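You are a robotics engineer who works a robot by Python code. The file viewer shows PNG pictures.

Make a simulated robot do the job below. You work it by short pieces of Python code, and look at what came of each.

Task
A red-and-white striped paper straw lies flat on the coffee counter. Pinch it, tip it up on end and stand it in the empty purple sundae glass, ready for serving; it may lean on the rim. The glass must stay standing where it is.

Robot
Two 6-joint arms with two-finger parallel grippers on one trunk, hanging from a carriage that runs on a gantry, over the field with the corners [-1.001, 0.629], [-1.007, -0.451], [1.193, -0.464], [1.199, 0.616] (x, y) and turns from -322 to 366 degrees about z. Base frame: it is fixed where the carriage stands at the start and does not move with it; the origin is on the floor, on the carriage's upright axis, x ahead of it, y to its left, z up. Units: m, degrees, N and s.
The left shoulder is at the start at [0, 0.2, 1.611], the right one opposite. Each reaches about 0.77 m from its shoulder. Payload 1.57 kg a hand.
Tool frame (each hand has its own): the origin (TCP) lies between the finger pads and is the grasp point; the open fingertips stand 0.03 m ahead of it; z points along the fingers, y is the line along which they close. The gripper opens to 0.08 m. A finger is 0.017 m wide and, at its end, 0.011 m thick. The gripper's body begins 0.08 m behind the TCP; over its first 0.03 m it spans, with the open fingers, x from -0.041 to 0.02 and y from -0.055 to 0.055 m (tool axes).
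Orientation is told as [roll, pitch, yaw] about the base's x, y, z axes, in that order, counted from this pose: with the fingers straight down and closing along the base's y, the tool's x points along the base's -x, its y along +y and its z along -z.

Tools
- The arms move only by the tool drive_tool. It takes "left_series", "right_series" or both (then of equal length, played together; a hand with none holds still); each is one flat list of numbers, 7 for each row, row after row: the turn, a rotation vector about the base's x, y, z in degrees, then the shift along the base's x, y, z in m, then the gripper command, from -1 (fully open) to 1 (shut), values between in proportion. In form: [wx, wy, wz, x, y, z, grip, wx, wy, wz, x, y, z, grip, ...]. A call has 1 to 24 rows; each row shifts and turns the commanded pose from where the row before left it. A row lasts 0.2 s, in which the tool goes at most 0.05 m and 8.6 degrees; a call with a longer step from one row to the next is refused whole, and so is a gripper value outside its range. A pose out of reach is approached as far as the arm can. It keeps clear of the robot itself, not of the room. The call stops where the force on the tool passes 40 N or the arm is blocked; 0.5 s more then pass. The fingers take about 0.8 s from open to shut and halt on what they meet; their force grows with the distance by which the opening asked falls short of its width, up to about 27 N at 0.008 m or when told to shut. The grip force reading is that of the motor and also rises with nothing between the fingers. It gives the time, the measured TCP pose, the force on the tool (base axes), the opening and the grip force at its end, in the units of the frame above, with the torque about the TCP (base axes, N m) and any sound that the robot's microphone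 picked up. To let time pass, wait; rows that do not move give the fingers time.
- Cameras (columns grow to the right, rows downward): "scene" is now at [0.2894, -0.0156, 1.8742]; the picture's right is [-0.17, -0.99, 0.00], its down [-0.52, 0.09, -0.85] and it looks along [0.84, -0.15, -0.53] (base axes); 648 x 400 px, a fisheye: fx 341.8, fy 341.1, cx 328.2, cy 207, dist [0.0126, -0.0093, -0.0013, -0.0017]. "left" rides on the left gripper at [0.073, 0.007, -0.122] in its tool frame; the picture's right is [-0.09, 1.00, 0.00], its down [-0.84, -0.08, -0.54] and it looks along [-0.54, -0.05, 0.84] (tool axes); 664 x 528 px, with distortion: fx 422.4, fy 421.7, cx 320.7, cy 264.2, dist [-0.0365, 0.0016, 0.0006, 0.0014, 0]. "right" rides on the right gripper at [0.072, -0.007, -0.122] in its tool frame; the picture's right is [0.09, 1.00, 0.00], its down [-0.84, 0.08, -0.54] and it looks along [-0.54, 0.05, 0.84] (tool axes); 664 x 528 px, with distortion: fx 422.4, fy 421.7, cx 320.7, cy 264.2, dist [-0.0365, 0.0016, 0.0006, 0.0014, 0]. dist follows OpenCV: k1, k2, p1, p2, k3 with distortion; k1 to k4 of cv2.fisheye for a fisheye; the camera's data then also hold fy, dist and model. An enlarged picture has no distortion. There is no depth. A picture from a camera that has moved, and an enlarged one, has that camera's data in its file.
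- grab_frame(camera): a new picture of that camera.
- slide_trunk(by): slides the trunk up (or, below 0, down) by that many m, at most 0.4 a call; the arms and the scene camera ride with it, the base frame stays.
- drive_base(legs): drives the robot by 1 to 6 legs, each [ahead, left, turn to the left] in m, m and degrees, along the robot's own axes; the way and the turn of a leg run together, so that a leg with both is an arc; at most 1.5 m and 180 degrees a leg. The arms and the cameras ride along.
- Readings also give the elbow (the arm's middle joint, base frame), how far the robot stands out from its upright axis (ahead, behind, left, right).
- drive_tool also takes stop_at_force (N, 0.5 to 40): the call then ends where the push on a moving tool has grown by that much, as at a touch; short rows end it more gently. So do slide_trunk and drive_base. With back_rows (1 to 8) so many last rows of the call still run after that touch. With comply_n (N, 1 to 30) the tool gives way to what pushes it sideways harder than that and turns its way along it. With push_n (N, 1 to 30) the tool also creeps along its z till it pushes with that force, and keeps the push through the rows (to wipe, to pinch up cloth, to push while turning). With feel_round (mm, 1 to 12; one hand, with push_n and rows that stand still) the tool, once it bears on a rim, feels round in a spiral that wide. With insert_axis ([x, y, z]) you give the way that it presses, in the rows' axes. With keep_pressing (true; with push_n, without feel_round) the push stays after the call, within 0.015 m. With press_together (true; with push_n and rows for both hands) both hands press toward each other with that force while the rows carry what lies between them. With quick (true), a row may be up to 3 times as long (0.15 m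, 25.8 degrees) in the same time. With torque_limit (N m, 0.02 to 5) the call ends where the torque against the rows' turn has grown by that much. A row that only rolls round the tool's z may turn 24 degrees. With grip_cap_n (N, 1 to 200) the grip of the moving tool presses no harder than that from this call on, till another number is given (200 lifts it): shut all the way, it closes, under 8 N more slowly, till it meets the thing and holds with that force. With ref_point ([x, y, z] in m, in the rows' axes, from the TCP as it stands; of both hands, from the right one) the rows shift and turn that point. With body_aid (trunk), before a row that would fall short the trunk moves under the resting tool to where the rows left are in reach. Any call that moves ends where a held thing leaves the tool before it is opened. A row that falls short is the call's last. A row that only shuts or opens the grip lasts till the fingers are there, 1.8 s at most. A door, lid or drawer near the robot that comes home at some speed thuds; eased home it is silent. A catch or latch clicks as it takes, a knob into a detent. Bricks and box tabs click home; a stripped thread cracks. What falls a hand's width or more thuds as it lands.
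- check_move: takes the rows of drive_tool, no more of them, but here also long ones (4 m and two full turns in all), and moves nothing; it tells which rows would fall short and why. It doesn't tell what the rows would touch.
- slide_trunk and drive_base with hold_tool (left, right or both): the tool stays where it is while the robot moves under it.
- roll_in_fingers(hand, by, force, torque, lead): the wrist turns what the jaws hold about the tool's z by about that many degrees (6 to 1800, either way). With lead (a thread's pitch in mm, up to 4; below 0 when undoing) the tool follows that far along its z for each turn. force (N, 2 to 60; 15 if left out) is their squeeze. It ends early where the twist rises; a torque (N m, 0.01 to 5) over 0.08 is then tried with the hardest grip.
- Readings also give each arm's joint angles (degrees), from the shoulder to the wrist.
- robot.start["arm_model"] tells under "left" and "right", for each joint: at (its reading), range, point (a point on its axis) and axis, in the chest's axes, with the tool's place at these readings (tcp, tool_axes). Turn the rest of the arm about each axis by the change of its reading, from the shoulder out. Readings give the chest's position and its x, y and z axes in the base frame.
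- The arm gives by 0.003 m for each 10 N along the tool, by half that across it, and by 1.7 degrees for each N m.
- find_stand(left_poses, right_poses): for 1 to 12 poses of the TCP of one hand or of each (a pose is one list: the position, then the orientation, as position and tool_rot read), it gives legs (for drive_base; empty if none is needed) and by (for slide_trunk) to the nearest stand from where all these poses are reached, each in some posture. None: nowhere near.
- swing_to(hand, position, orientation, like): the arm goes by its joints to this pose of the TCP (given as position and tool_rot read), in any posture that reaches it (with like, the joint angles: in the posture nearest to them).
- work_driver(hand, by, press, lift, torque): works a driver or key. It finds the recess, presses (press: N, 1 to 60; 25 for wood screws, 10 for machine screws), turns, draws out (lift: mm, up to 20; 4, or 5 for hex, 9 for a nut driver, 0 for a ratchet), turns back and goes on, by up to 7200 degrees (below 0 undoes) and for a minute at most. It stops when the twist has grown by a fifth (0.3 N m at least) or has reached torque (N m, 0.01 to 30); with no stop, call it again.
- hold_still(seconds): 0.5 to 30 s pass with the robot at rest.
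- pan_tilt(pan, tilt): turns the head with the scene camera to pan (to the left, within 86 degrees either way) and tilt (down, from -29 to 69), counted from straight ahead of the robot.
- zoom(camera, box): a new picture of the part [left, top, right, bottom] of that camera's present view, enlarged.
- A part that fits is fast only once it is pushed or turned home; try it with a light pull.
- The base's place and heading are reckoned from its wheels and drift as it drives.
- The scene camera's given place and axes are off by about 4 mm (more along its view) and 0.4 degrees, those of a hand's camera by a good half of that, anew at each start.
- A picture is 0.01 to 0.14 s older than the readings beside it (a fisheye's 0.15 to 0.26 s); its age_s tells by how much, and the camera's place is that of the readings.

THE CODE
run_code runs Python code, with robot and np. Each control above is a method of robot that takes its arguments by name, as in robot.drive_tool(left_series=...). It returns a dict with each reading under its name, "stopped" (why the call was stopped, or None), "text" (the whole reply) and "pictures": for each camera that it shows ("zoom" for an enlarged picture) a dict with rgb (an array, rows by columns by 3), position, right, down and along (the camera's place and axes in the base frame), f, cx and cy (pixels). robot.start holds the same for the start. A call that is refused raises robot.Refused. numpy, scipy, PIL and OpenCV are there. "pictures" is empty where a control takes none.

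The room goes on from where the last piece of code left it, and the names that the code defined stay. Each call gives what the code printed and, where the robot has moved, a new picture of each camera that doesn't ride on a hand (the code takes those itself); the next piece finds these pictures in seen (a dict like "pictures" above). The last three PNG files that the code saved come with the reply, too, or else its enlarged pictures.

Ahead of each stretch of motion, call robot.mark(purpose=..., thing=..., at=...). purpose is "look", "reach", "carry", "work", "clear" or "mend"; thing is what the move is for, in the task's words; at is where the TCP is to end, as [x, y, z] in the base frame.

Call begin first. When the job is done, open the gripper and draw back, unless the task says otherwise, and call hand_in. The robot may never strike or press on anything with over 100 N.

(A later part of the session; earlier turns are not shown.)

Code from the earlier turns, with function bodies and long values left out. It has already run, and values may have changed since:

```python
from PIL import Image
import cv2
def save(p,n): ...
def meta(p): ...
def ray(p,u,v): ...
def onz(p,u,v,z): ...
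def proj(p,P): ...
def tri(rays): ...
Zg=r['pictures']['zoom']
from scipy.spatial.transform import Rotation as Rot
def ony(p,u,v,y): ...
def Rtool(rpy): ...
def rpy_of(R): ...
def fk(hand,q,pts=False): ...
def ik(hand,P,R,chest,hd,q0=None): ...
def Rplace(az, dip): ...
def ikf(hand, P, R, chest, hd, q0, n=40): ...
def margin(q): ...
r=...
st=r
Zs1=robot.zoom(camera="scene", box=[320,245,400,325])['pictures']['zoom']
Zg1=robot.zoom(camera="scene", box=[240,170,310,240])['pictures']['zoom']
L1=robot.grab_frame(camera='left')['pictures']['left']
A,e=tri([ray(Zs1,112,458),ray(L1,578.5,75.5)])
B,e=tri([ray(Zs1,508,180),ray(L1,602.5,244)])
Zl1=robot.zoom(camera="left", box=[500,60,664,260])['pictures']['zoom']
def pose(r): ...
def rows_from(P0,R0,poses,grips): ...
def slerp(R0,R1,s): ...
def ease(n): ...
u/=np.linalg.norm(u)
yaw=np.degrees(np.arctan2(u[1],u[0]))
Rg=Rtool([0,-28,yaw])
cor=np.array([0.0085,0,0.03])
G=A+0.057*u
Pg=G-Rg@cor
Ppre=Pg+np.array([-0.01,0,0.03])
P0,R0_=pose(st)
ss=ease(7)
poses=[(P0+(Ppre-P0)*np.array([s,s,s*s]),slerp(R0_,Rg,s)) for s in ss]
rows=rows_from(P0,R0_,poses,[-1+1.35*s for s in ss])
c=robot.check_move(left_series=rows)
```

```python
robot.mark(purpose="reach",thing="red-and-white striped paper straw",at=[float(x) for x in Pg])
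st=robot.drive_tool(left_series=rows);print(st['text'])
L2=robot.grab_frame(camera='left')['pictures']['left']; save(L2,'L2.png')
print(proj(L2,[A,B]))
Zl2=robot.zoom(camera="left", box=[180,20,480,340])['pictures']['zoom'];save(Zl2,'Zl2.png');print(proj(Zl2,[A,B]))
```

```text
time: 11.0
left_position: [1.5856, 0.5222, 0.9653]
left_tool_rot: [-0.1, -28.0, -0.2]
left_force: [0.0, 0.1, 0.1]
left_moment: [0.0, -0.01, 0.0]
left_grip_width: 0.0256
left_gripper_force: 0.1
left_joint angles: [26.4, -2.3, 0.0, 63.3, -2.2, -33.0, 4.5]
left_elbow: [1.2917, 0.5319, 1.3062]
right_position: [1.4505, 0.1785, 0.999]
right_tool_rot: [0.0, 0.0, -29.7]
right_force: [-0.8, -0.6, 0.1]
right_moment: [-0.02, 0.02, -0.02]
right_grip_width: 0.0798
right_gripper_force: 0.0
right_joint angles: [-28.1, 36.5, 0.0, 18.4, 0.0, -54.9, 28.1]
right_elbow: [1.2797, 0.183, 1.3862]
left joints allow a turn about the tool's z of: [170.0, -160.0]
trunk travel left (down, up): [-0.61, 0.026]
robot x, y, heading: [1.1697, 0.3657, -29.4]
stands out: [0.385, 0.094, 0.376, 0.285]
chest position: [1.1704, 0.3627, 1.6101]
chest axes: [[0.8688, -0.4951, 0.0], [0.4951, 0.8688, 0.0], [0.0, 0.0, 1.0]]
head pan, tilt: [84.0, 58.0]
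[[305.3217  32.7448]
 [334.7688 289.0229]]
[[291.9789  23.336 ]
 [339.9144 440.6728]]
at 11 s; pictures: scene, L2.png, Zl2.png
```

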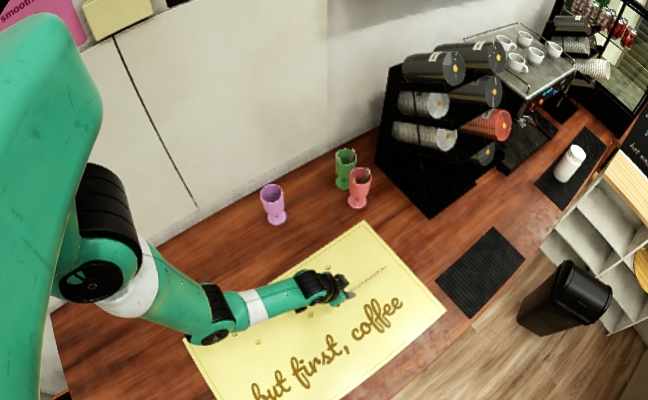

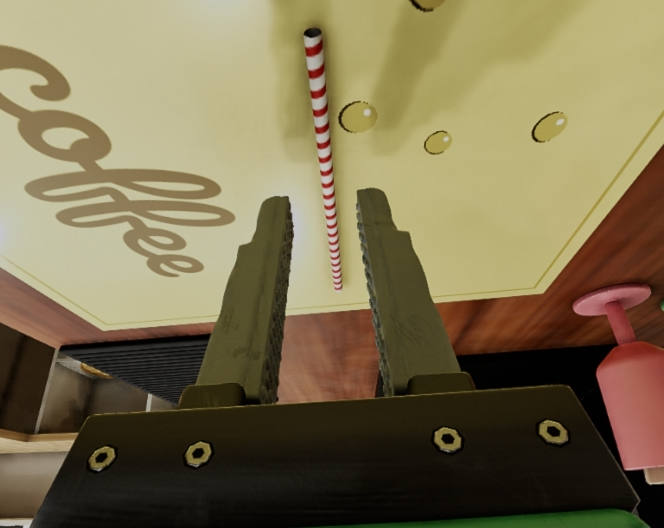

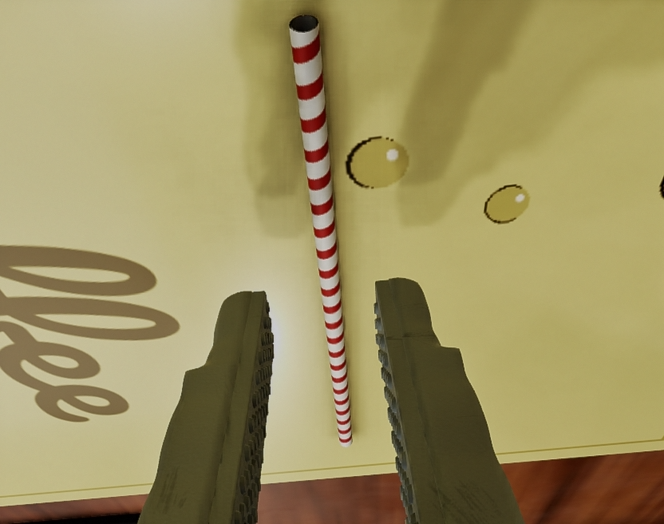

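```python
print(tri([ray(Zl2,304,23.5),ray(Zl1,418.5,47)]))
print(tri([ray(Zl2,346,443),ray(Zl1,477,486)]))
print(tri([ray(Zl2,378,162),ray(Zl1,514,139)]))
print(onz(Zl2,304,23.5,0.905),onz(Zl2,346,443,0.905))
P,R=pose(st)
print(proj(Zl2,[P+R@np.array([0.0085,s*0.0128,0.03]) for s in(-1,1)]),P+R@cor)
print('dia',29.5/Zl2['f']*((A-Zl2['position'])@Zl2['along']))
```

```text
(array([1.5482, 0.5253, 0.9021]), [np.float64(0.0011977212142865118), np.float64(0.0011977212142866823)])
(array([1.7661, 0.5246, 0.8948]), [np.float64(0.00041747728073286184), np.float64(0.00041747728073268306)])
(array([1.5895, 0.5405, 0.8987]), [np.float64(0.001283147977807654), np.float64(0.0012831479778074042)])
[1.5456 0.5264 0.905 ] [1.7437 0.5251 0.905 ]
[[257.3385 290.9685]
 [362.9312 281.9962]] [1.5922 0.5221 0.9348]
dia 0.005911315837698193
at 11 s; pictures: none, as the robot has not moved
```

```python
rows=[]
for i in range(5): rows+=[0,0,0,0.002,0.0001,-0.0046,0.35]
for i in range(2): rows+=[0,0,0,0,0,-0.002,0.35]
for i in range(12): rows+=[0,0,0,0,0,-0.001,0.35]
st=robot.drive_tool(left_series=rows,stop_at_force=2.5)
def brief(r):
    print('\n'.join(l for l in r['text'].split('\n') if not l.startswith(('right_','stands','chest axes','head','robot x'))))
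brief(st)
P,R=pose(st);print(P+R@cor)
Zl3=robot.zoom(camera="left", box=[255,140,395,260])['pictures']['zoom'];save(Zl3,'Zl3.png')
```

```text
time: 13.8
left_position: [1.595, 0.5226, 0.9345]
left_tool_rot: [-0.1, -28.1, -0.3]
left_force: [-0.4, -0.9, 0.4]
left_moment: [-0.01, 0.01, 0.0]
left_grip_width: 0.0256
left_gripper_force: 0.1
left_joint angles: [26.6, 6.2, 0.0, 42.6, -3.3, -20.7, 5.6]
left_elbow: [1.3334, 0.5314, 1.3136]
left joints allow a turn about the tool's z of: [180.0, -160.0]
trunk travel left (down, up): [-0.61, 0.026]
chest position: [1.1705, 0.3627, 1.61]
stopped in row 11 (left hand): the force on the tool changed by as much as was asked; the commanded pose now lies on the row's line, as far along as the tool got
[1.6016 0.5225 0.904 ]
at 14 s; pictures: scene, Zl3.png
```

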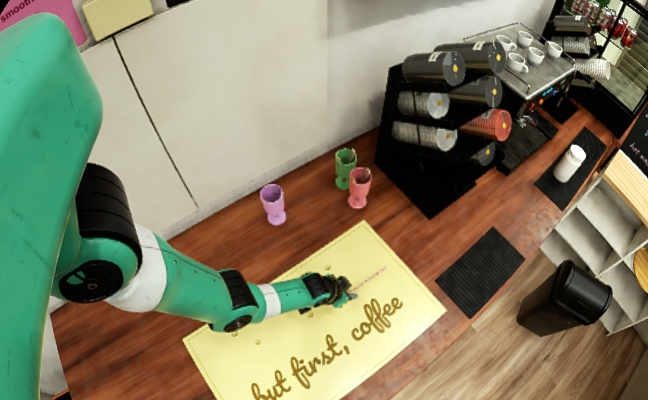

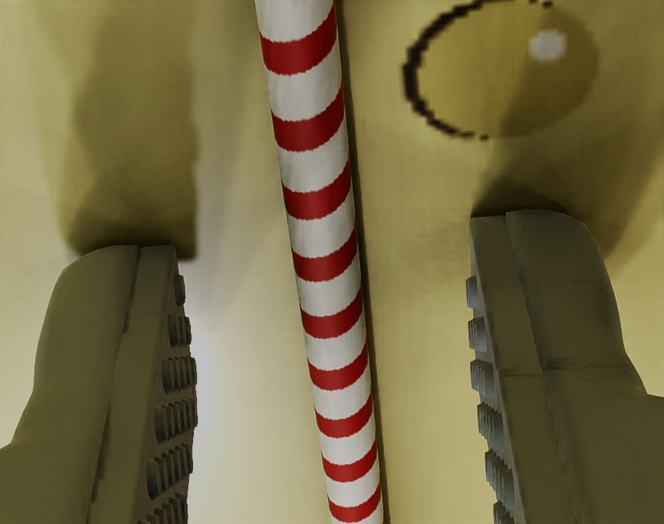

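```python
L3=robot.grab_frame(camera='left')['pictures']['left']; save(L3,'L3.png')
# plane-induced alignment between hand views -> mat height
def ortho(p,z,xr=(1.575,1.72),yr=(0.44,0.51),res=0.0005):
    X,Y=np.meshgrid(np.arange(*xr,res),np.arange(*yr,res))
    uv=proj(p,np.c_[X.ravel(),Y.ravel(),np.full(X.size,z)]).astype(np.float32)
    g=cv2.cvtColor(p['rgb'],cv2.COLOR_RGB2GRAY).astype(np.float32)
    return cv2.remap(g,uv[:,0].reshape(X.shape),uv[:,1].reshape(X.shape),cv2.INTER_LINEAR)
for z in np.arange(0.896,0.908,0.001):
    a_,b_=ortho(L2,z,(1.58,1.69),(0.43,0.485)),ortho(L3,z,(1.58,1.69),(0.43,0.485))
    print(round(z,3),np.corrcoef(a_.ravel(),b_.ravel())[0,1].round(4))
for z in [0.9,0.902,0.904,0.906]:
    l,r_=onz(Zl3,174,246,z),onz(Zl3,471,218,z);print(z,l,r_,np.linalg.norm(l-r_))
Zs3=robot.zoom(camera="scene", box=[325,265,370,310])['pictures']['zoom'];save(Zs3,'Zs3.png')
```

```text
0.896 0.5334
0.897 0.5606
0.898 0.5907
0.899 0.6224
0.9 0.6538
0.901 0.6851
0.902 0.7152
0.903 0.7432
0.904 0.7679
0.905 0.7875
0.906 0.8005
0.907 0.805
0.908 0.8012
0.9 [1.6087 0.5098 0.9   ] [1.6084 0.5377 0.9   ] 0.027854359792355243
0.902 [1.6062 0.5102 0.902 ] [1.6059 0.5375 0.902 ] 0.027340441715005492
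0.904 [1.6037 0.5106 0.904 ] [1.6035 0.5374 0.904 ] 0.026826523637655628
0.906 [1.6013 0.5109 0.906 ] [1.601  0.5373 0.906 ] 0.02631260556030599
at 14 s; pictures: L3.png, Zs3.png
```

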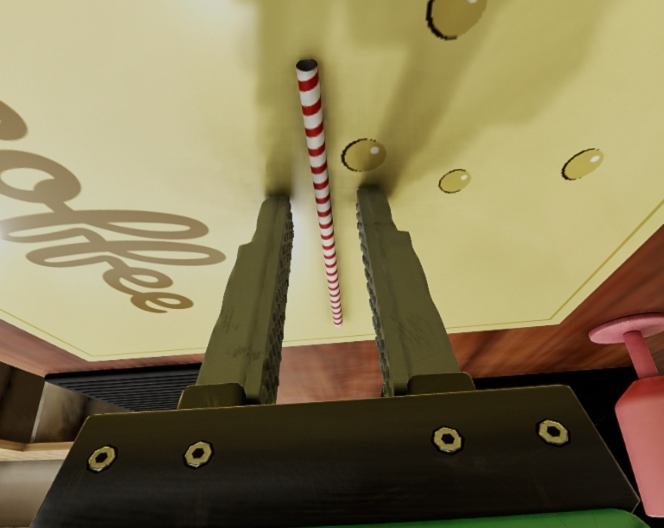

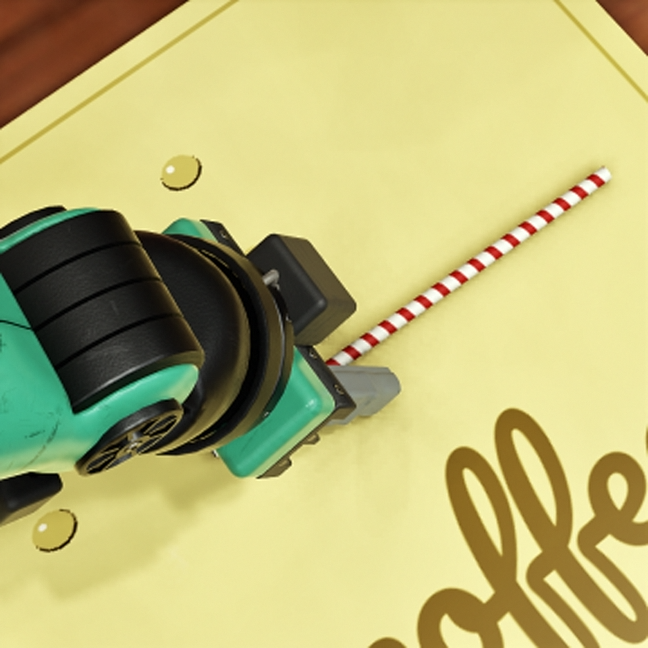

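```python
st=robot.drive_tool(left_series=[0,0,0,0,0,0,1],grip_cap_n=4);brief(st)
P,R=pose(st);print(P+R@cor)
L4=robot.grab_frame(camera='left')['pictures']['left']; save(L4,'L4.png')
Zl4=robot.zoom(camera="left", box=[255,140,395,260])['pictures']['zoom'];save(Zl4,'Zl4.png')
```

```text
time: 16.4
left_position: [1.5936, 0.5225, 0.9353]
left_tool_rot: [-0.2, -28.1, -0.3]
left_force: [0.3, -0.2, 1.4]
left_mean force: [0.09, -0.11, -0.18]
left_moment: [0.0, -0.03, 0.02]
left_grip_width: 0.0052
left_gripper_force: 4.2
left_joint angles: [26.6, 5.9, 0.0, 42.9, -3.3, -20.8, 5.6]
left_elbow: [1.3307, 0.5314, 1.3138]
left joints allow a turn about the tool's z of: [180.0, -160.0]
trunk travel left (down, up): [-0.61, 0.026]
chest position: [1.1704, 0.3627, 1.6101]
[1.6002 0.5224 0.9048]
at 16 s; pictures: scene, L4.png, Zl4.png
```

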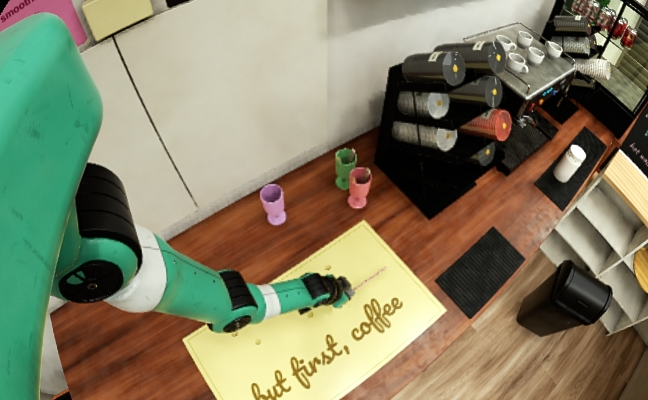

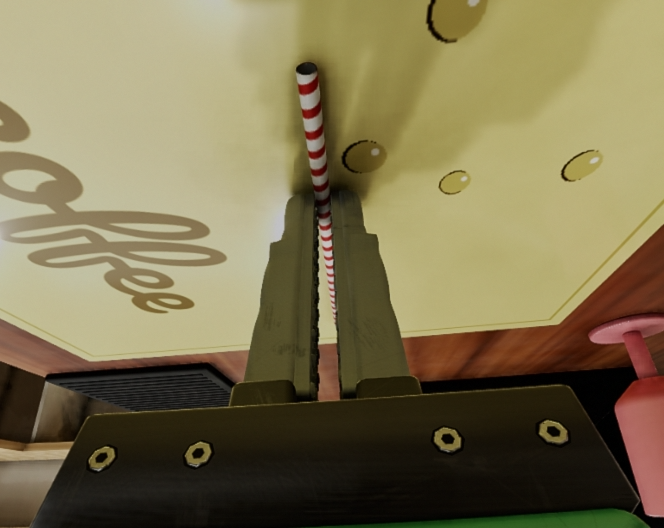

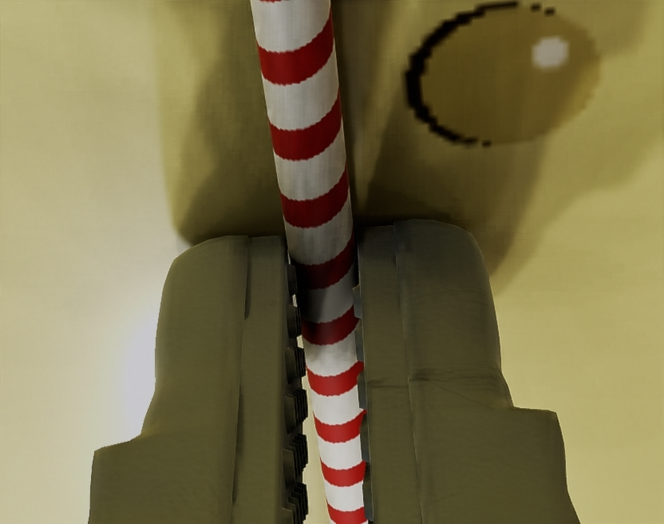

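```python
P0,R0_=pose(st)
A_=np.array([1.5445,0.5228,0.9068]);B_=np.array([1.7425,0.5217,0.9068])
At=R0_.T@(A_-P0);Bt=R0_.T@(B_-P0);print(At,Bt)
gl=onz(Zg1,342.5,414,0.907);rimz=1.039;print(gl,onz(Zg1,301.5,247,rimz))
ch=np.array(st['chest position']);hd=-29.68
q0=np.array(st['left_joint angles'])
def plan(az,dip=21,n=24,show=True):
    Rh=Rplace(az,dip);Ph=np.array([gl[0],gl[1],rimz+0.028])-Rh@Bt
    t=np.arange(1,n+1)/n
    v=np.minimum(1,np.minimum((np.arange(n)+.5)/3,(n-np.arange(n)-.5)/3));s=np.cumsum(v)/v.sum()
    v=np.clip(np.minimum((np.arange(n)-1)/4,(n-np.arange(n)-.5)/3),0,1);sr=np.cumsum(v)/v.sum()
    c1=P0+np.array([-0.02,0,0.16]);c2=Ph+np.array([0.0,-0.16,0.015])
    poses=[];q=q0
    for a,b in zip(s,sr):
        P=(1-a)**3*P0+3*a*(1-a)**2*c1+3*a*a*(1-a)*c2+a**3*Ph
        # swing the finger direction directly, roll about it on the way
        z0,z1=R0_[:,2],Rh[:,2];ax=np.cross(z0,z1);ang=np.arctan2(np.linalg.norm(ax),z0@z1);ax/=np.linalg.norm(ax)
        Rs=Rot.from_rotvec(ax*ang).as_matrix()@R0_
        tw=Rot.from_matrix(Rs.T@Rh).as_rotvec()
        R=Rot.from_rotvec(ax*ang*b).as_matrix()@R0_@Rot.from_rotvec(tw*b).as_matrix()
        h=np.cross(R[:,2],[0,0,1.]);h/=np.linalg.norm(h)
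        R=Rot.from_rotvec(h*np.radians(15)*np.sin(np.pi*a)**1.5).as_matrix()@R if a<0.9999 else R
        poses.append((P,R));q,e=ikf('left',P,R,ch,hd,q)
        if show: print(q.round(0),round(e,4),(P+R@Bt).round(3),(P+R@At).round(3))
    return poses
poses=plan(56)
rows=rows_from(P0,R0_,poses,[1]*24);M=np.array(rows).reshape(-1,7)
print(np.linalg.norm(M[:,:3],axis=1).round(1),np.linalg.norm(M[:,3:6],axis=1).round(3))
print(robot.check_move(left_series=rows)['text'])
```

```text
[0.0567 0.     0.002 ] [-0.1179  0.0003  0.0953]
[1.5687 0.8538 0.907 ] [1.5692 0.8536 1.039 ]
[ 26.   4.   0.  47.  -3. -23.   5.] 0.0 [1.742 0.522 0.911] [1.544 0.523 0.911]
[ 27.   1.   0.  55.  -3. -27.   5.] 0.0 [1.741 0.522 0.923] [1.543 0.523 0.922]
[ 26.  -3.   0.  64.  -4. -32.   5.] 0.0 [1.739 0.521 0.945] [1.541 0.527 0.939]
[ 25.  -7.   0.  74.  -8. -35.   4.] 0.0 [1.736 0.519 0.973] [1.539 0.534 0.959]
[ 23. -11.   0.  81. -13. -37.   4.] 0.0 [1.733 0.517 0.999] [1.538 0.545 0.98 ]
[ 21. -14.   0.  87. -22. -39.   5.] 0.0 [1.729 0.514 1.023] [1.537 0.559 1.001]
[ 18. -16.   0.  92. -30. -41.   5.] 0.0 [1.724 0.513 1.043] [1.536 0.574 1.023]
[ 16. -18.   0.  96. -37. -44.   4.] 0.0 [1.718 0.516 1.059] [1.535 0.59  1.045]
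[ 14. -20.   0.  99. -43. -47.   1.] 0.0 [1.712 0.521 1.071] [1.534 0.607 1.069]
[ 13. -21.   0. 102. -48. -49.  -4.] 0.0 [1.707 0.53  1.079] [1.533 0.624 1.092]
[ 13. -23.   0. 104. -52. -52. -11.] 0.0 [1.7   0.542 1.084] [1.531 0.64  1.116]
[ 14. -23.   0. 107. -55. -53. -18.] 0.0 [1.693 0.558 1.087] [1.53  0.657 1.139]
[ 17. -24.   0. 109. -56. -54. -27.] 0.0 [1.686 0.577 1.087] [1.529 0.673 1.161]
[ 20. -25.   0. 111. -57. -53. -38.] 0.0 [1.677 0.599 1.086] [1.529 0.689 1.181]
[ 24. -25.   0. 113. -57. -52. -49.] 0.0 [1.666 0.623 1.084] [1.529 0.705 1.2  ]
[ 30. -25.   0. 115. -55. -50. -60.] 0.0 [1.655 0.649 1.081] [1.53  0.722 1.216]
[ 35. -25.   0. 116. -53. -48. -73.] 0.0 [1.642 0.676 1.078] [1.532 0.738 1.231]
[ 41. -24.   0. 117. -50. -46. -86.] 0.0 [1.629 0.705 1.075] [1.535 0.755 1.243]
[ 47. -23.   0. 117. -47. -43. -99.] 0.0 [1.615 0.736 1.073] [1.539 0.773 1.252]
[  52.  -21.    0.  116.  -43.  -41. -112.] 0.0 [1.601 0.767 1.071] [1.543 0.79  1.258]
[  57.  -19.    0.  114.  -41.  -38. -123.] 0.0 [1.587 0.801 1.069] [1.548 0.808 1.262]
[  61.  -17.    0.  112.  -40.  -36. -131.] 0.0 [1.577 0.83  1.067] [1.552 0.822 1.264]
[  63.  -16.    0.  110.  -40.  -34. -135.] 0.0 [1.571 0.848 1.067] [1.554 0.831 1.264]
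[  64.  -16.    0.  109.  -40.  -33. -137.] 0.0 [1.569 0.854 1.067] [1.555 0.834 1.263]
[0.1 0.4 2.4 4.6 6.7 8.9 9.  9.1 9.  8.9 8.8 8.6 8.4 8.3 8.1 8.  7.8 7.7
 7.7 7.6 7.6 6.3 3.8 1.3] [0.004 0.011 0.019 0.022 0.022 0.022 0.022 0.022 0.022 0.021 0.021 0.021
 0.021 0.021 0.021 0.021 0.021 0.021 0.022 0.022 0.022 0.019 0.011 0.004]
every row is in reach
at 16 s; pictures: scene
```

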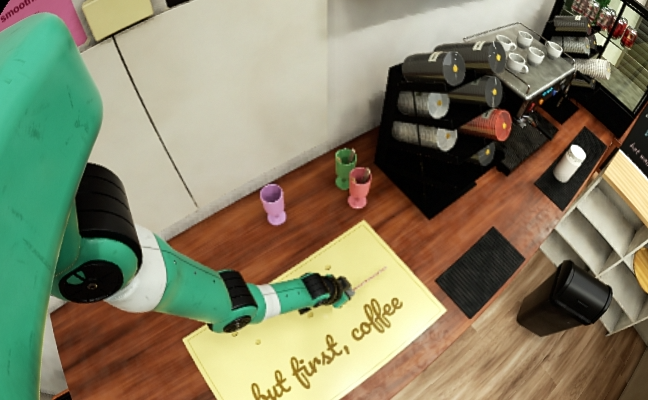

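```python
from scipy.spatial.transform import Slerp
allp=[(P0,R0_)]+poses
cost=np.maximum(np.linalg.norm(M[:,:3],axis=1)/8.3,0.9);cum=np.r_[0,np.cumsum(cost)]
tt=np.interp(np.linspace(0,cum[-1],25)[1:],cum,np.arange(25))
sl=Slerp(np.arange(25),Rot.from_matrix([p_[1] for p_ in allp]));PP=np.array([p_[0] for p_ in allp])
poses2=[(np.array([np.interp(t,np.arange(25),PP[:,k]) for k in range(3)]),sl(min(t,24)).as_matrix()) for t in tt]
rows=rows_from(P0,R0_,poses2,[1]*24);M2=np.array(rows).reshape(-1,7)
print(np.linalg.norm(M2[:,:3],axis=1).max())
assert np.linalg.norm(M2[:,:3],axis=1).max()<8.55
robot.mark(purpose="carry",thing="red-and-white striped paper straw",at=[float(x) for x in poses2[-1][0]])
st=robot.drive_tool(left_series=rows);brief(st)
P,R=pose(st);print(P+R@At,P+R@Bt)
L5=robot.grab_frame(camera='left')['pictures']['left']; save(L5,'L5.png');print(proj(L5,[P+R@At,P+R@Bt,[gl[0],gl[1],rimz]]))
Zg5=robot.zoom(camera="scene", box=[215,120,335,240])['pictures']['zoom'];save(Zg5,'Zg5.png');print(proj(Zg5,[P+R@At,P+R@Bt,[gl[0],gl[1],rimz]]))
```

```text
8.051533072182666
time: 21.8
left_position: [1.5431, 0.815, 1.2123]
left_tool_rot: [-0.1, 69.2, -124.6]
left_force: [0.4, -0.5, 0.4]
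left_moment: [0.0, 0.0, -0.02]
left_grip_width: 0.0051
left_gripper_force: 4.6
left_joint angles: [64.1, -15.7, 0.0, 109.4, -39.3, -32.1, -137.5]
left_elbow: [1.2253, 0.5062, 1.311]
left joints allow a turn about the tool's z of: [30.0, -310.0]
trunk travel left (down, up): [-0.61, 0.026]
chest position: [1.1704, 0.3627, 1.6101]
[1.5556 0.8331 1.2646] [1.57   0.8538 1.0682]
[[305.5867  60.9016]
 [338.4312 324.1158]
 [338.9964 343.9839]]
[[242.5212 161.1212]
 [312.7324 374.4121]
 [318.3067 406.0579]]
at 22 s; pictures: scene, L5.png, Zg5.png
```

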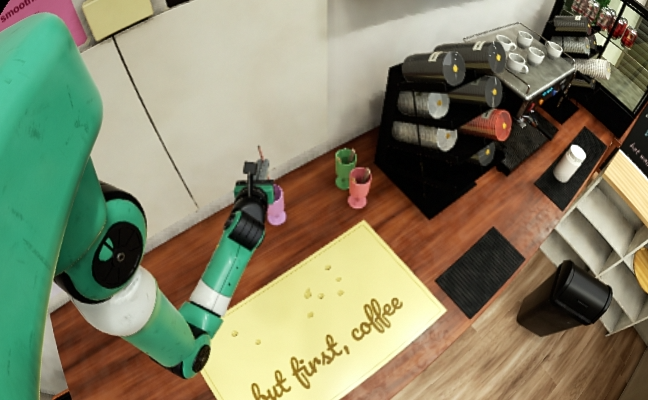

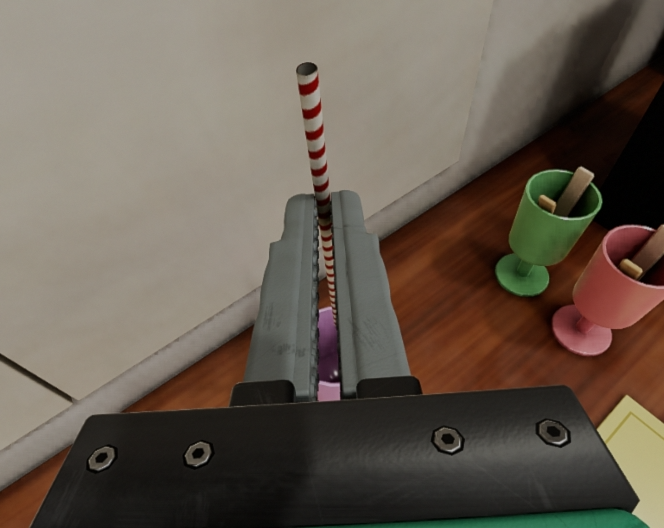

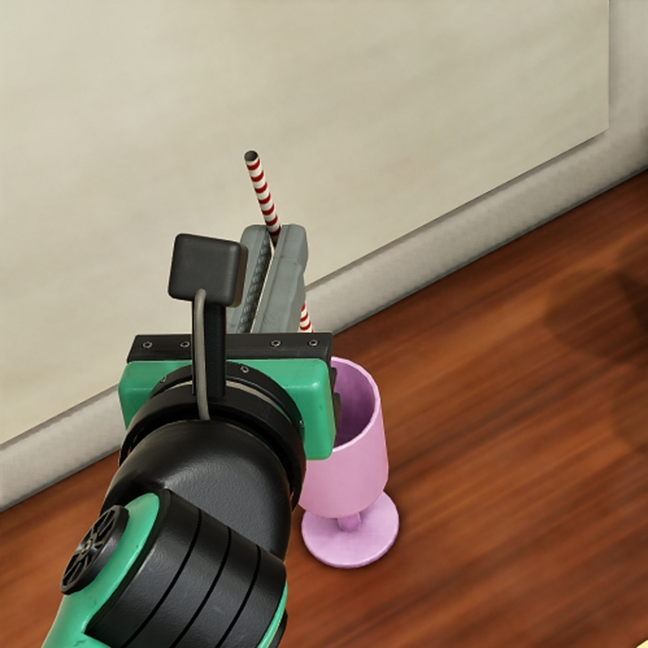

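```python
Zl5=robot.zoom(camera="left", box=[275,295,395,405])['pictures']['zoom'];save(Zl5,'Zl5.png')
def circ(c,r,z): 
    t=np.linspace(0,2*np.pi,80);return np.c_[c[0]+r*np.cos(t),c[1]+r*np.sin(t),np.full(80,z)]
def over(p,c,prof):
    im=p['rgb'].copy()
    for r_,z in prof: cv2.polylines(im,[np.round(proj(p,circ(c,r_,z))*8).astype(np.int32)],True,(0,255,0),1,cv2.LINE_AA,3)
    return im
prof=[(0.033,1.039),(0.029,0.963),(0.007,0.942),(0.030,0.907)]
g0=onz(Zg,265,489,0.907)
im1=over(Zg,g0,prof)[280:540,100:360];im2=over(Zg1,gl,prof)[160:500,150:490]
Image.fromarray(np.hstack([cv2.resize(im1,(700,700),interpolation=cv2.INTER_CUBIC),cv2.resize(im2,(700,700),interpolation=cv2.INTER_CUBIC)])).save('ov.png')
Zl5b=robot.zoom(camera="left", box=[470,150,664,370])['pictures']['zoom'];save(Zl5b,'Zl5b.png')
```

```text
at 22 s; pictures: Zl5.png, ov.png, Zl5b.png
```

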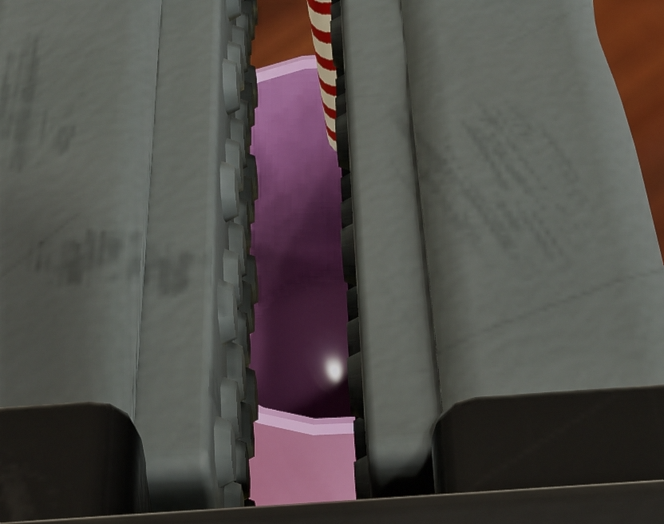

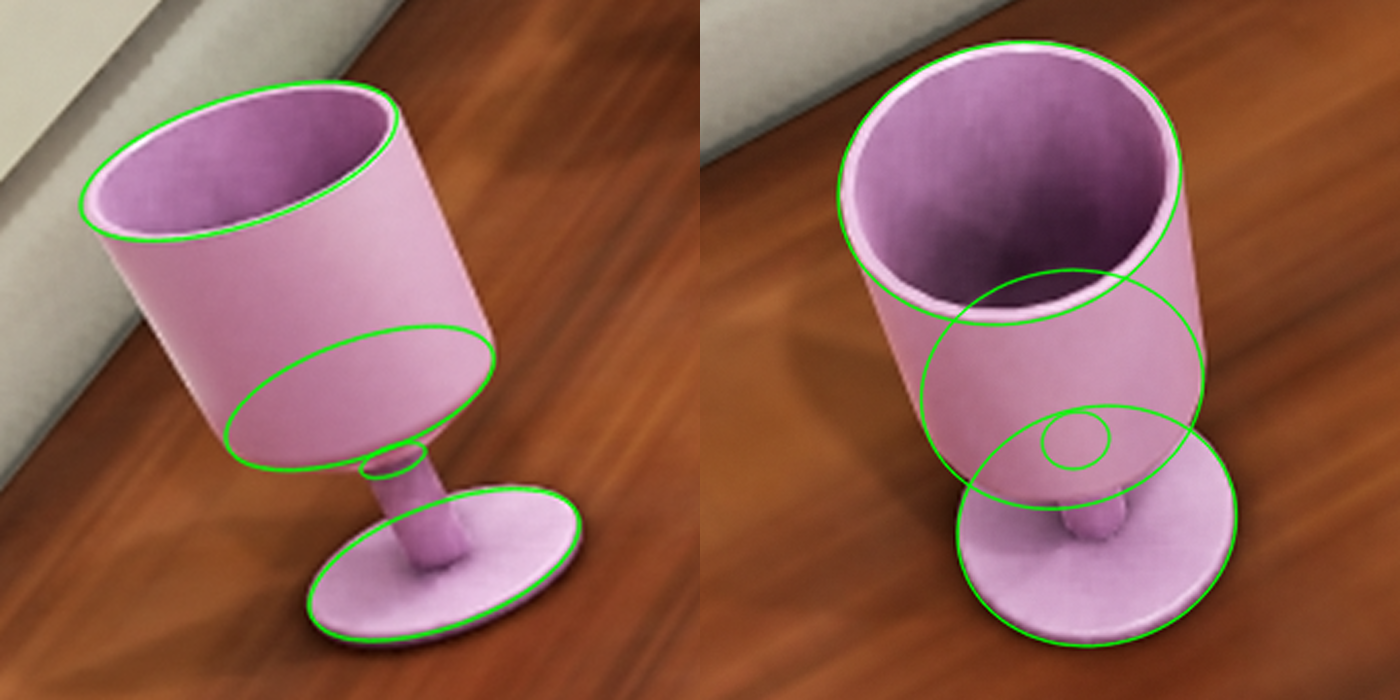

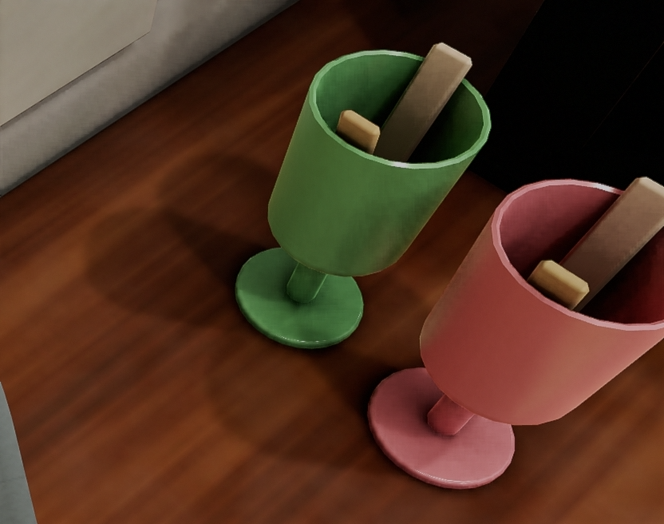

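```python
f_,n_=onz(Zl5,315,56,rimz),onz(Zl5,340,435,rimz);print(f_,n_,(f_+n_)/2,np.linalg.norm(f_-n_))
print('foot px',proj(Zl5,P+R@Bt))
im=dict(Zl5);im['rgb']=(255*(Zl5['rgb']/255.)**0.55).astype(np.uint8)
Image.fromarray(np.hstack([im['rgb'][:,200:420],over(im,gl,[(0.033,1.039),(0.0265,0.966),(0.003,0.95)])])).save('ov5.png')
az=55.4;ua=np.array([np.cos(np.radians(az)),np.sin(np.radians(az)),0]);ul=np.array([-ua[1],ua[0],0])
gc=np.array([gl[0],gl[1],0])+0.004*ul
P0,R0_=pose(st);F0=P0+R0_@Bt
F1=gc+0.011*ua+[0,0,0.967];R1=Rplace(az,5)
poses=[];q=np.array(st['left_joint angles'])
for s in ease(14):
    R_=slerp(R0_,R1,s**1.3);F=F0+(F1-F0)*s;P_=F-R_@Bt;poses.append((P_,R_))
    q,e=ikf('left',P_,R_,ch,hd,q);T=P_+R_@At;x=F+(T-F)*(rimz-F[2])/(T[2]-F[2])
    print(q.round(0),F,round((x-gc)@ua,4))
rows=rows_from(P0,R0_,poses,[1]*14);print(poses[-1][0])
print(robot.check_move(left_series=rows)['text'])
```

```text
[1.5833 0.8823 1.039 ] [1.5478 0.8295 1.039 ] [1.5656 0.8559 1.039 ] 0.06367543914576577
foot px [[348.1599 137.8856]]
[  64.  -16.    0.  109.  -40.  -32. -137.] [1.57   0.8539 1.0668] 0.0044
[  64.  -16.    0.  108.  -42.  -31. -135.] [1.5701 0.8544 1.0626] 0.0045
[  64.  -16.    0.  106.  -45.  -29. -131.] [1.5702 0.8551 1.0563] 0.0044
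[  64.  -16.    0.  103.  -52.  -26. -124.] [1.5703 0.856  1.0482] 0.0042
[  63.  -16.    0.   99.  -61.  -24. -114.] [1.5705 0.8571 1.0387] 0.0037
[  63.  -16.    0.   94.  -75.  -22. -100.] [1.5707 0.8582 1.0284] 0.0025
[ 63. -15.   0.  89. -92. -22. -82.] [1.5708 0.8595 1.0176] 0.0006
[  62.  -14.    0.   83. -108.  -24.  -65.] [1.571  0.8607 1.0068] -0.002
[  62.  -13.    0.   76. -121.  -27.  -51.] [1.5712 0.8618 0.9965] -0.0053
[  61.  -11.    0.   69. -131.  -32.  -40.] [1.5713 0.8629 0.9871] -0.0091
[  61.   -9.    0.   62. -137.  -37.  -33.] [1.5714 0.8638 0.979 ] -0.0129
[  61.   -7.    0.   55. -142.  -42.  -28.] [1.5715 0.8645 0.9726] -0.0164
[  60.   -5.    0.   50. -144.  -45.  -25.] [1.5716 0.865  0.9685] -0.0188
[  60.   -5.    0.   48. -145.  -47.  -24.] [1.5716 0.8651 0.967 ] -0.0197
[1.5233 0.7957 1.0928]
every row is in reach
at 22 s; pictures: scene, ov5.png
```

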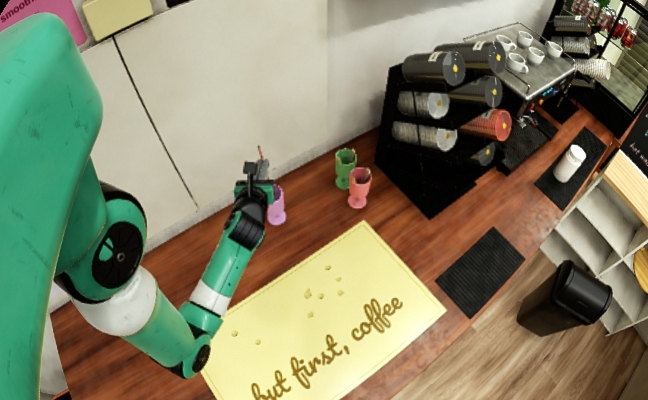

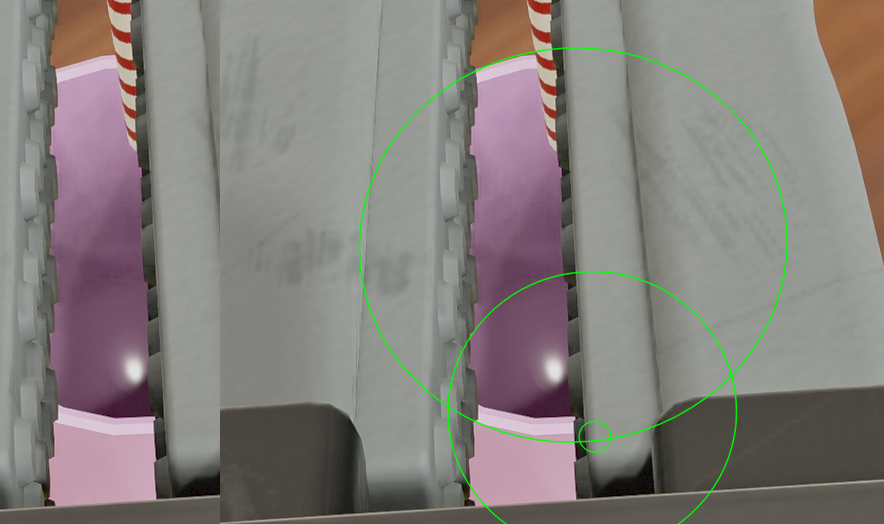

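```python
robot.mark(purpose="carry",thing="red-and-white striped paper straw into the purple sundae glass",at=[float(x) for x in poses[-1][0]])
st=robot.drive_tool(left_series=rows,stop_at_force=3.5);brief(st)
P,R=pose(st);print(P+R@At,P+R@Bt)
L6=robot.grab_frame(camera='left')['pictures']['left']; save(L6,'L6.png');print(proj(L6,[P+R@At,P+R@Bt,[gl[0],gl[1],rimz]]))
Zg6=robot.zoom(camera="scene", box=[230,155,320,245])['pictures']['zoom'];save(Zg6,'Zg6.png');print(proj(Zg6,[P+R@At,P+R@Bt,[gl[0],gl[1],rimz],gl]))
```

```text
time: 27.7
left_position: [1.5225, 0.797, 1.0905]
left_tool_rot: [0.3, 85.0, -124.0]
left_force: [0.6, -0.7, -0.1]
left_moment: [-0.01, -0.02, 0.02]
left_grip_width: 0.0051
left_gripper_force: 4.4
left_joint angles: [60.1, -3.7, 0.0, 46.1, -145.0, -47.8, -22.8]
left_elbow: [1.2788, 0.5457, 1.3066]
left joints allow a turn about the tool's z of: [150.0, -190.0]
trunk travel left (down, up): [-0.61, 0.026]
chest position: [1.1705, 0.3627, 1.6101]
[1.5264 0.8027 1.1468] [1.5705 0.8667 0.9647]
[[296.7645  63.7667]
 [335.1985 325.3958]
 [336.9365 245.4276]]
[[232.1718 268.7589]
 [318.1267 359.0292]
 [305.2582 285.1605]
 [346.8876 448.5846]]
at 28 s; pictures: scene, L6.png, Zg6.png
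```

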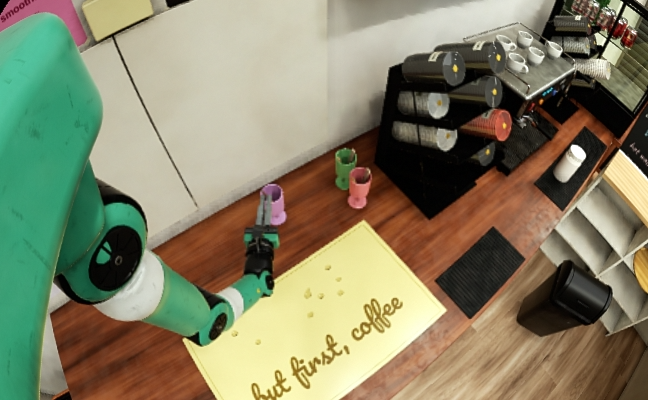

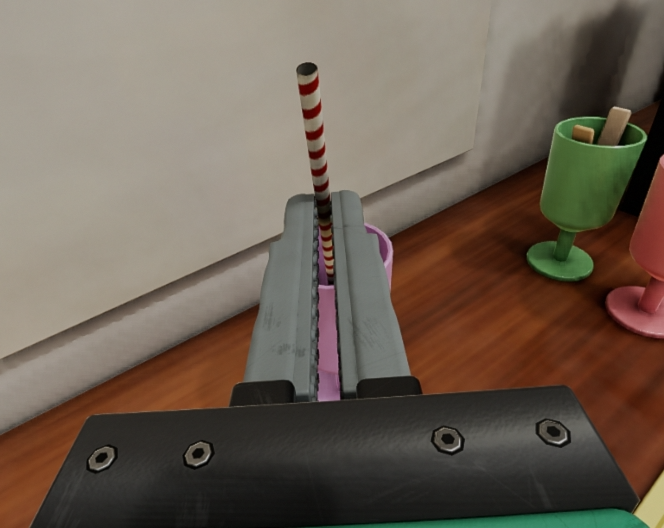

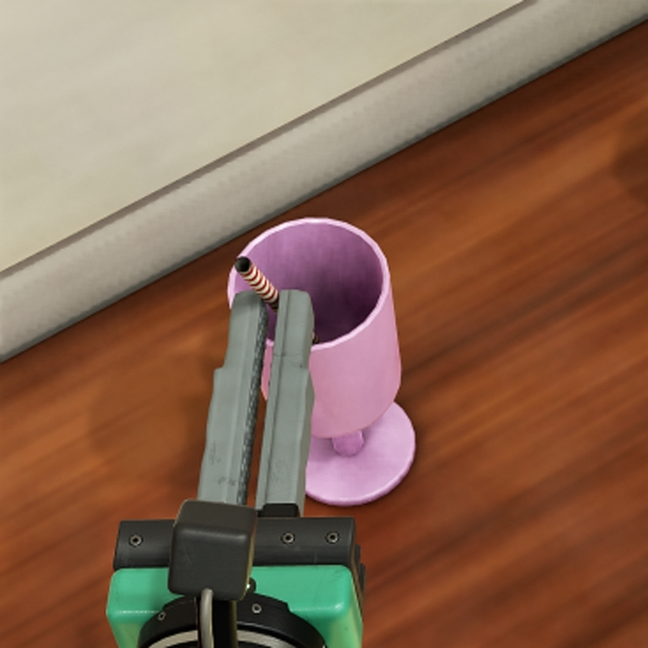

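```python
P0,R0_=pose(st)
P1=P0-0.13*ua+[0,0,0.03];R1=Rplace(48,25)
poses=[(P0,R0_)];q=np.array(st['left_joint angles']);mm=[]
for s in ease(7):
    poses.append((P0+(P1-P0)*s,slerp(R0_,R1,s)))
    q,e=ikf('left',*poses[-1],ch,hd,q);mm.append(margin(q));print(q.round(0),round(e,4))
rows=rows_from(P0,R0_,poses,[-0.2,-0.4,-0.7,-1,-1,-1,-1,-1])
c=robot.check_move(left_series=rows)['text'];print(c)
if 'every row is in reach' in c and min(mm)>1:
    robot.mark(purpose="clear",thing="straw standing in the purple sundae glass",at=[float(x) for x in P1])
    st=robot.drive_tool(left_series=rows);brief(st)
    L7=robot.grab_frame(camera='left')['pictures']['left']; save(L7,'L7.png')
    Zg7=robot.zoom(camera="scene", box=[240,170,310,240])['pictures']['zoom'];save(Zg7,'Zg7.png')
```

```text
[  60.   -7.    0.   52. -143.  -44.  -25.] 0.0
[  58.  -13.    0.   63. -136.  -38.  -33.] 0.0001
[  55.  -20.    0.   75. -125.  -33.  -44.] 0.0
[  51.  -27.    0.   86. -110.  -30.  -58.] 0.0
[ 44. -32.   0.  94. -95. -33. -71.] 0.0001
[ 37. -35.   0.  99. -84. -38. -77.] 0.0
[ 33. -37.   0. 101. -81. -40. -79.] 0.0
every row is in reach
time: 30.4
left_position: [1.4485, 0.6902, 1.1233]
left_tool_rot: [0.1, 64.7, -132.0]
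left_force: [0.2, 0.2, -0.5]
left_moment: [0.0, 0.01, -0.01]
left_grip_width: 0.0803
left_gripper_force: 0.1
left_joint angles: [35.0, -37.1, 0.0, 101.9, -80.5, -38.3, -80.5]
left_elbow: [1.1131, 0.5244, 1.3497]
left joints allow a turn about the tool's z of: [90.0, -250.0]
trunk travel left (down, up): [-0.61, 0.026]
chest position: [1.1704, 0.3627, 1.6101]
at 30 s; pictures: scene, L7.png, Zg7.png
```

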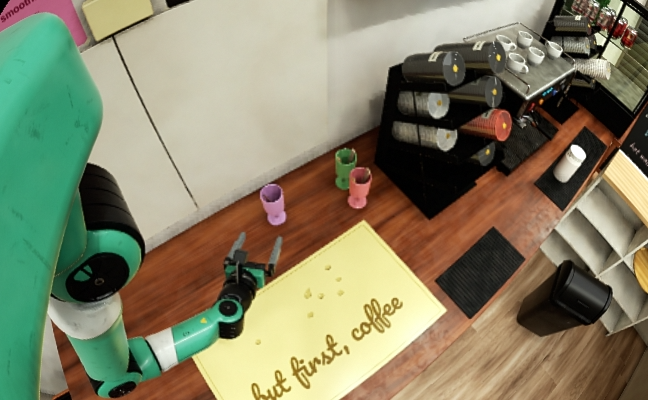

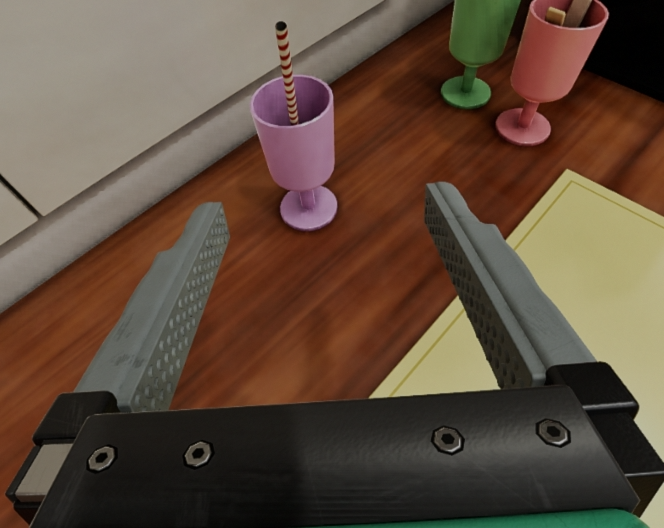

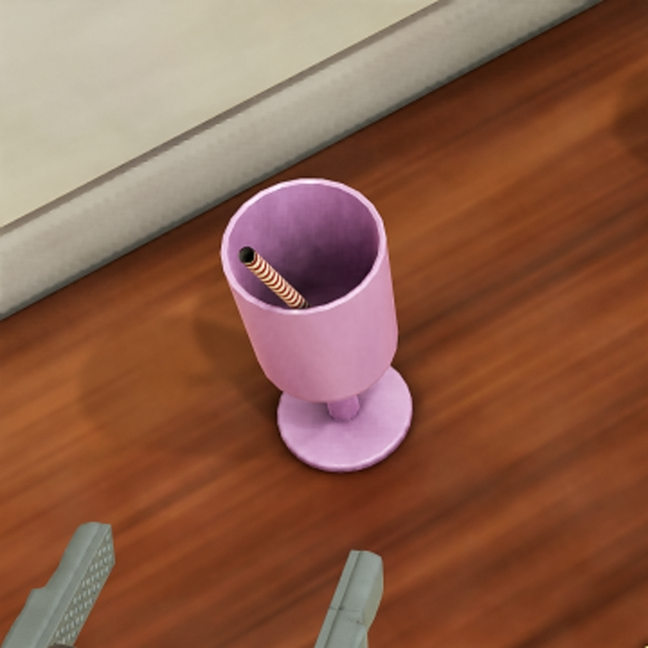

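```python
Zg8=robot.zoom(camera="scene", box=[240,170,310,240])['pictures']['zoom'];save(Zg8,'Zg8.png')
T,e=tri([ray(Zg7,247,255),ray(L7,281,26)]);print(T,e,np.linalg.norm(T-st['left_position']))
print('glass shift',onz(Zg7,344.5,412.5,0.907)-gl)
```

```text
[1.5322 0.8065 1.1222] [np.float64(0.0002878246372624332), np.float64(0.00028782463726237265)] 0.14330727619230793
glass shift [0.001  0.0001 0.    ]
at 30 s; pictures: Zg8.png
```

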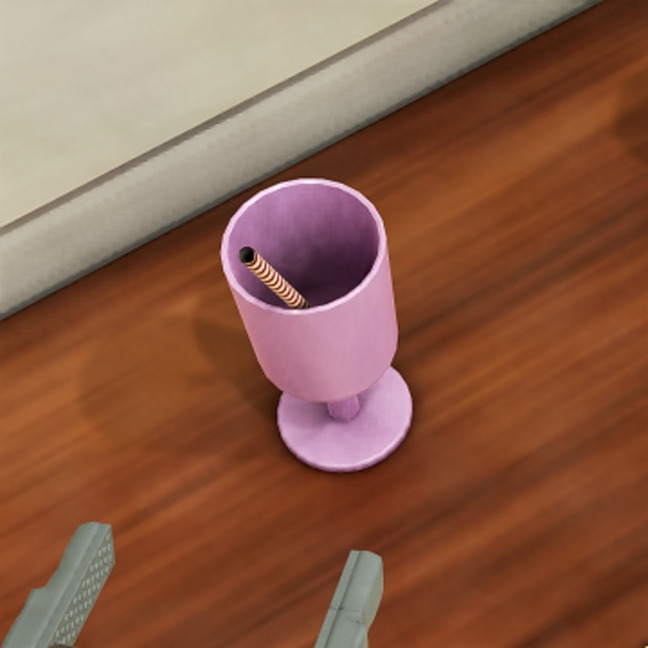

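Request:
hand_in()

```text
Handed in.
```

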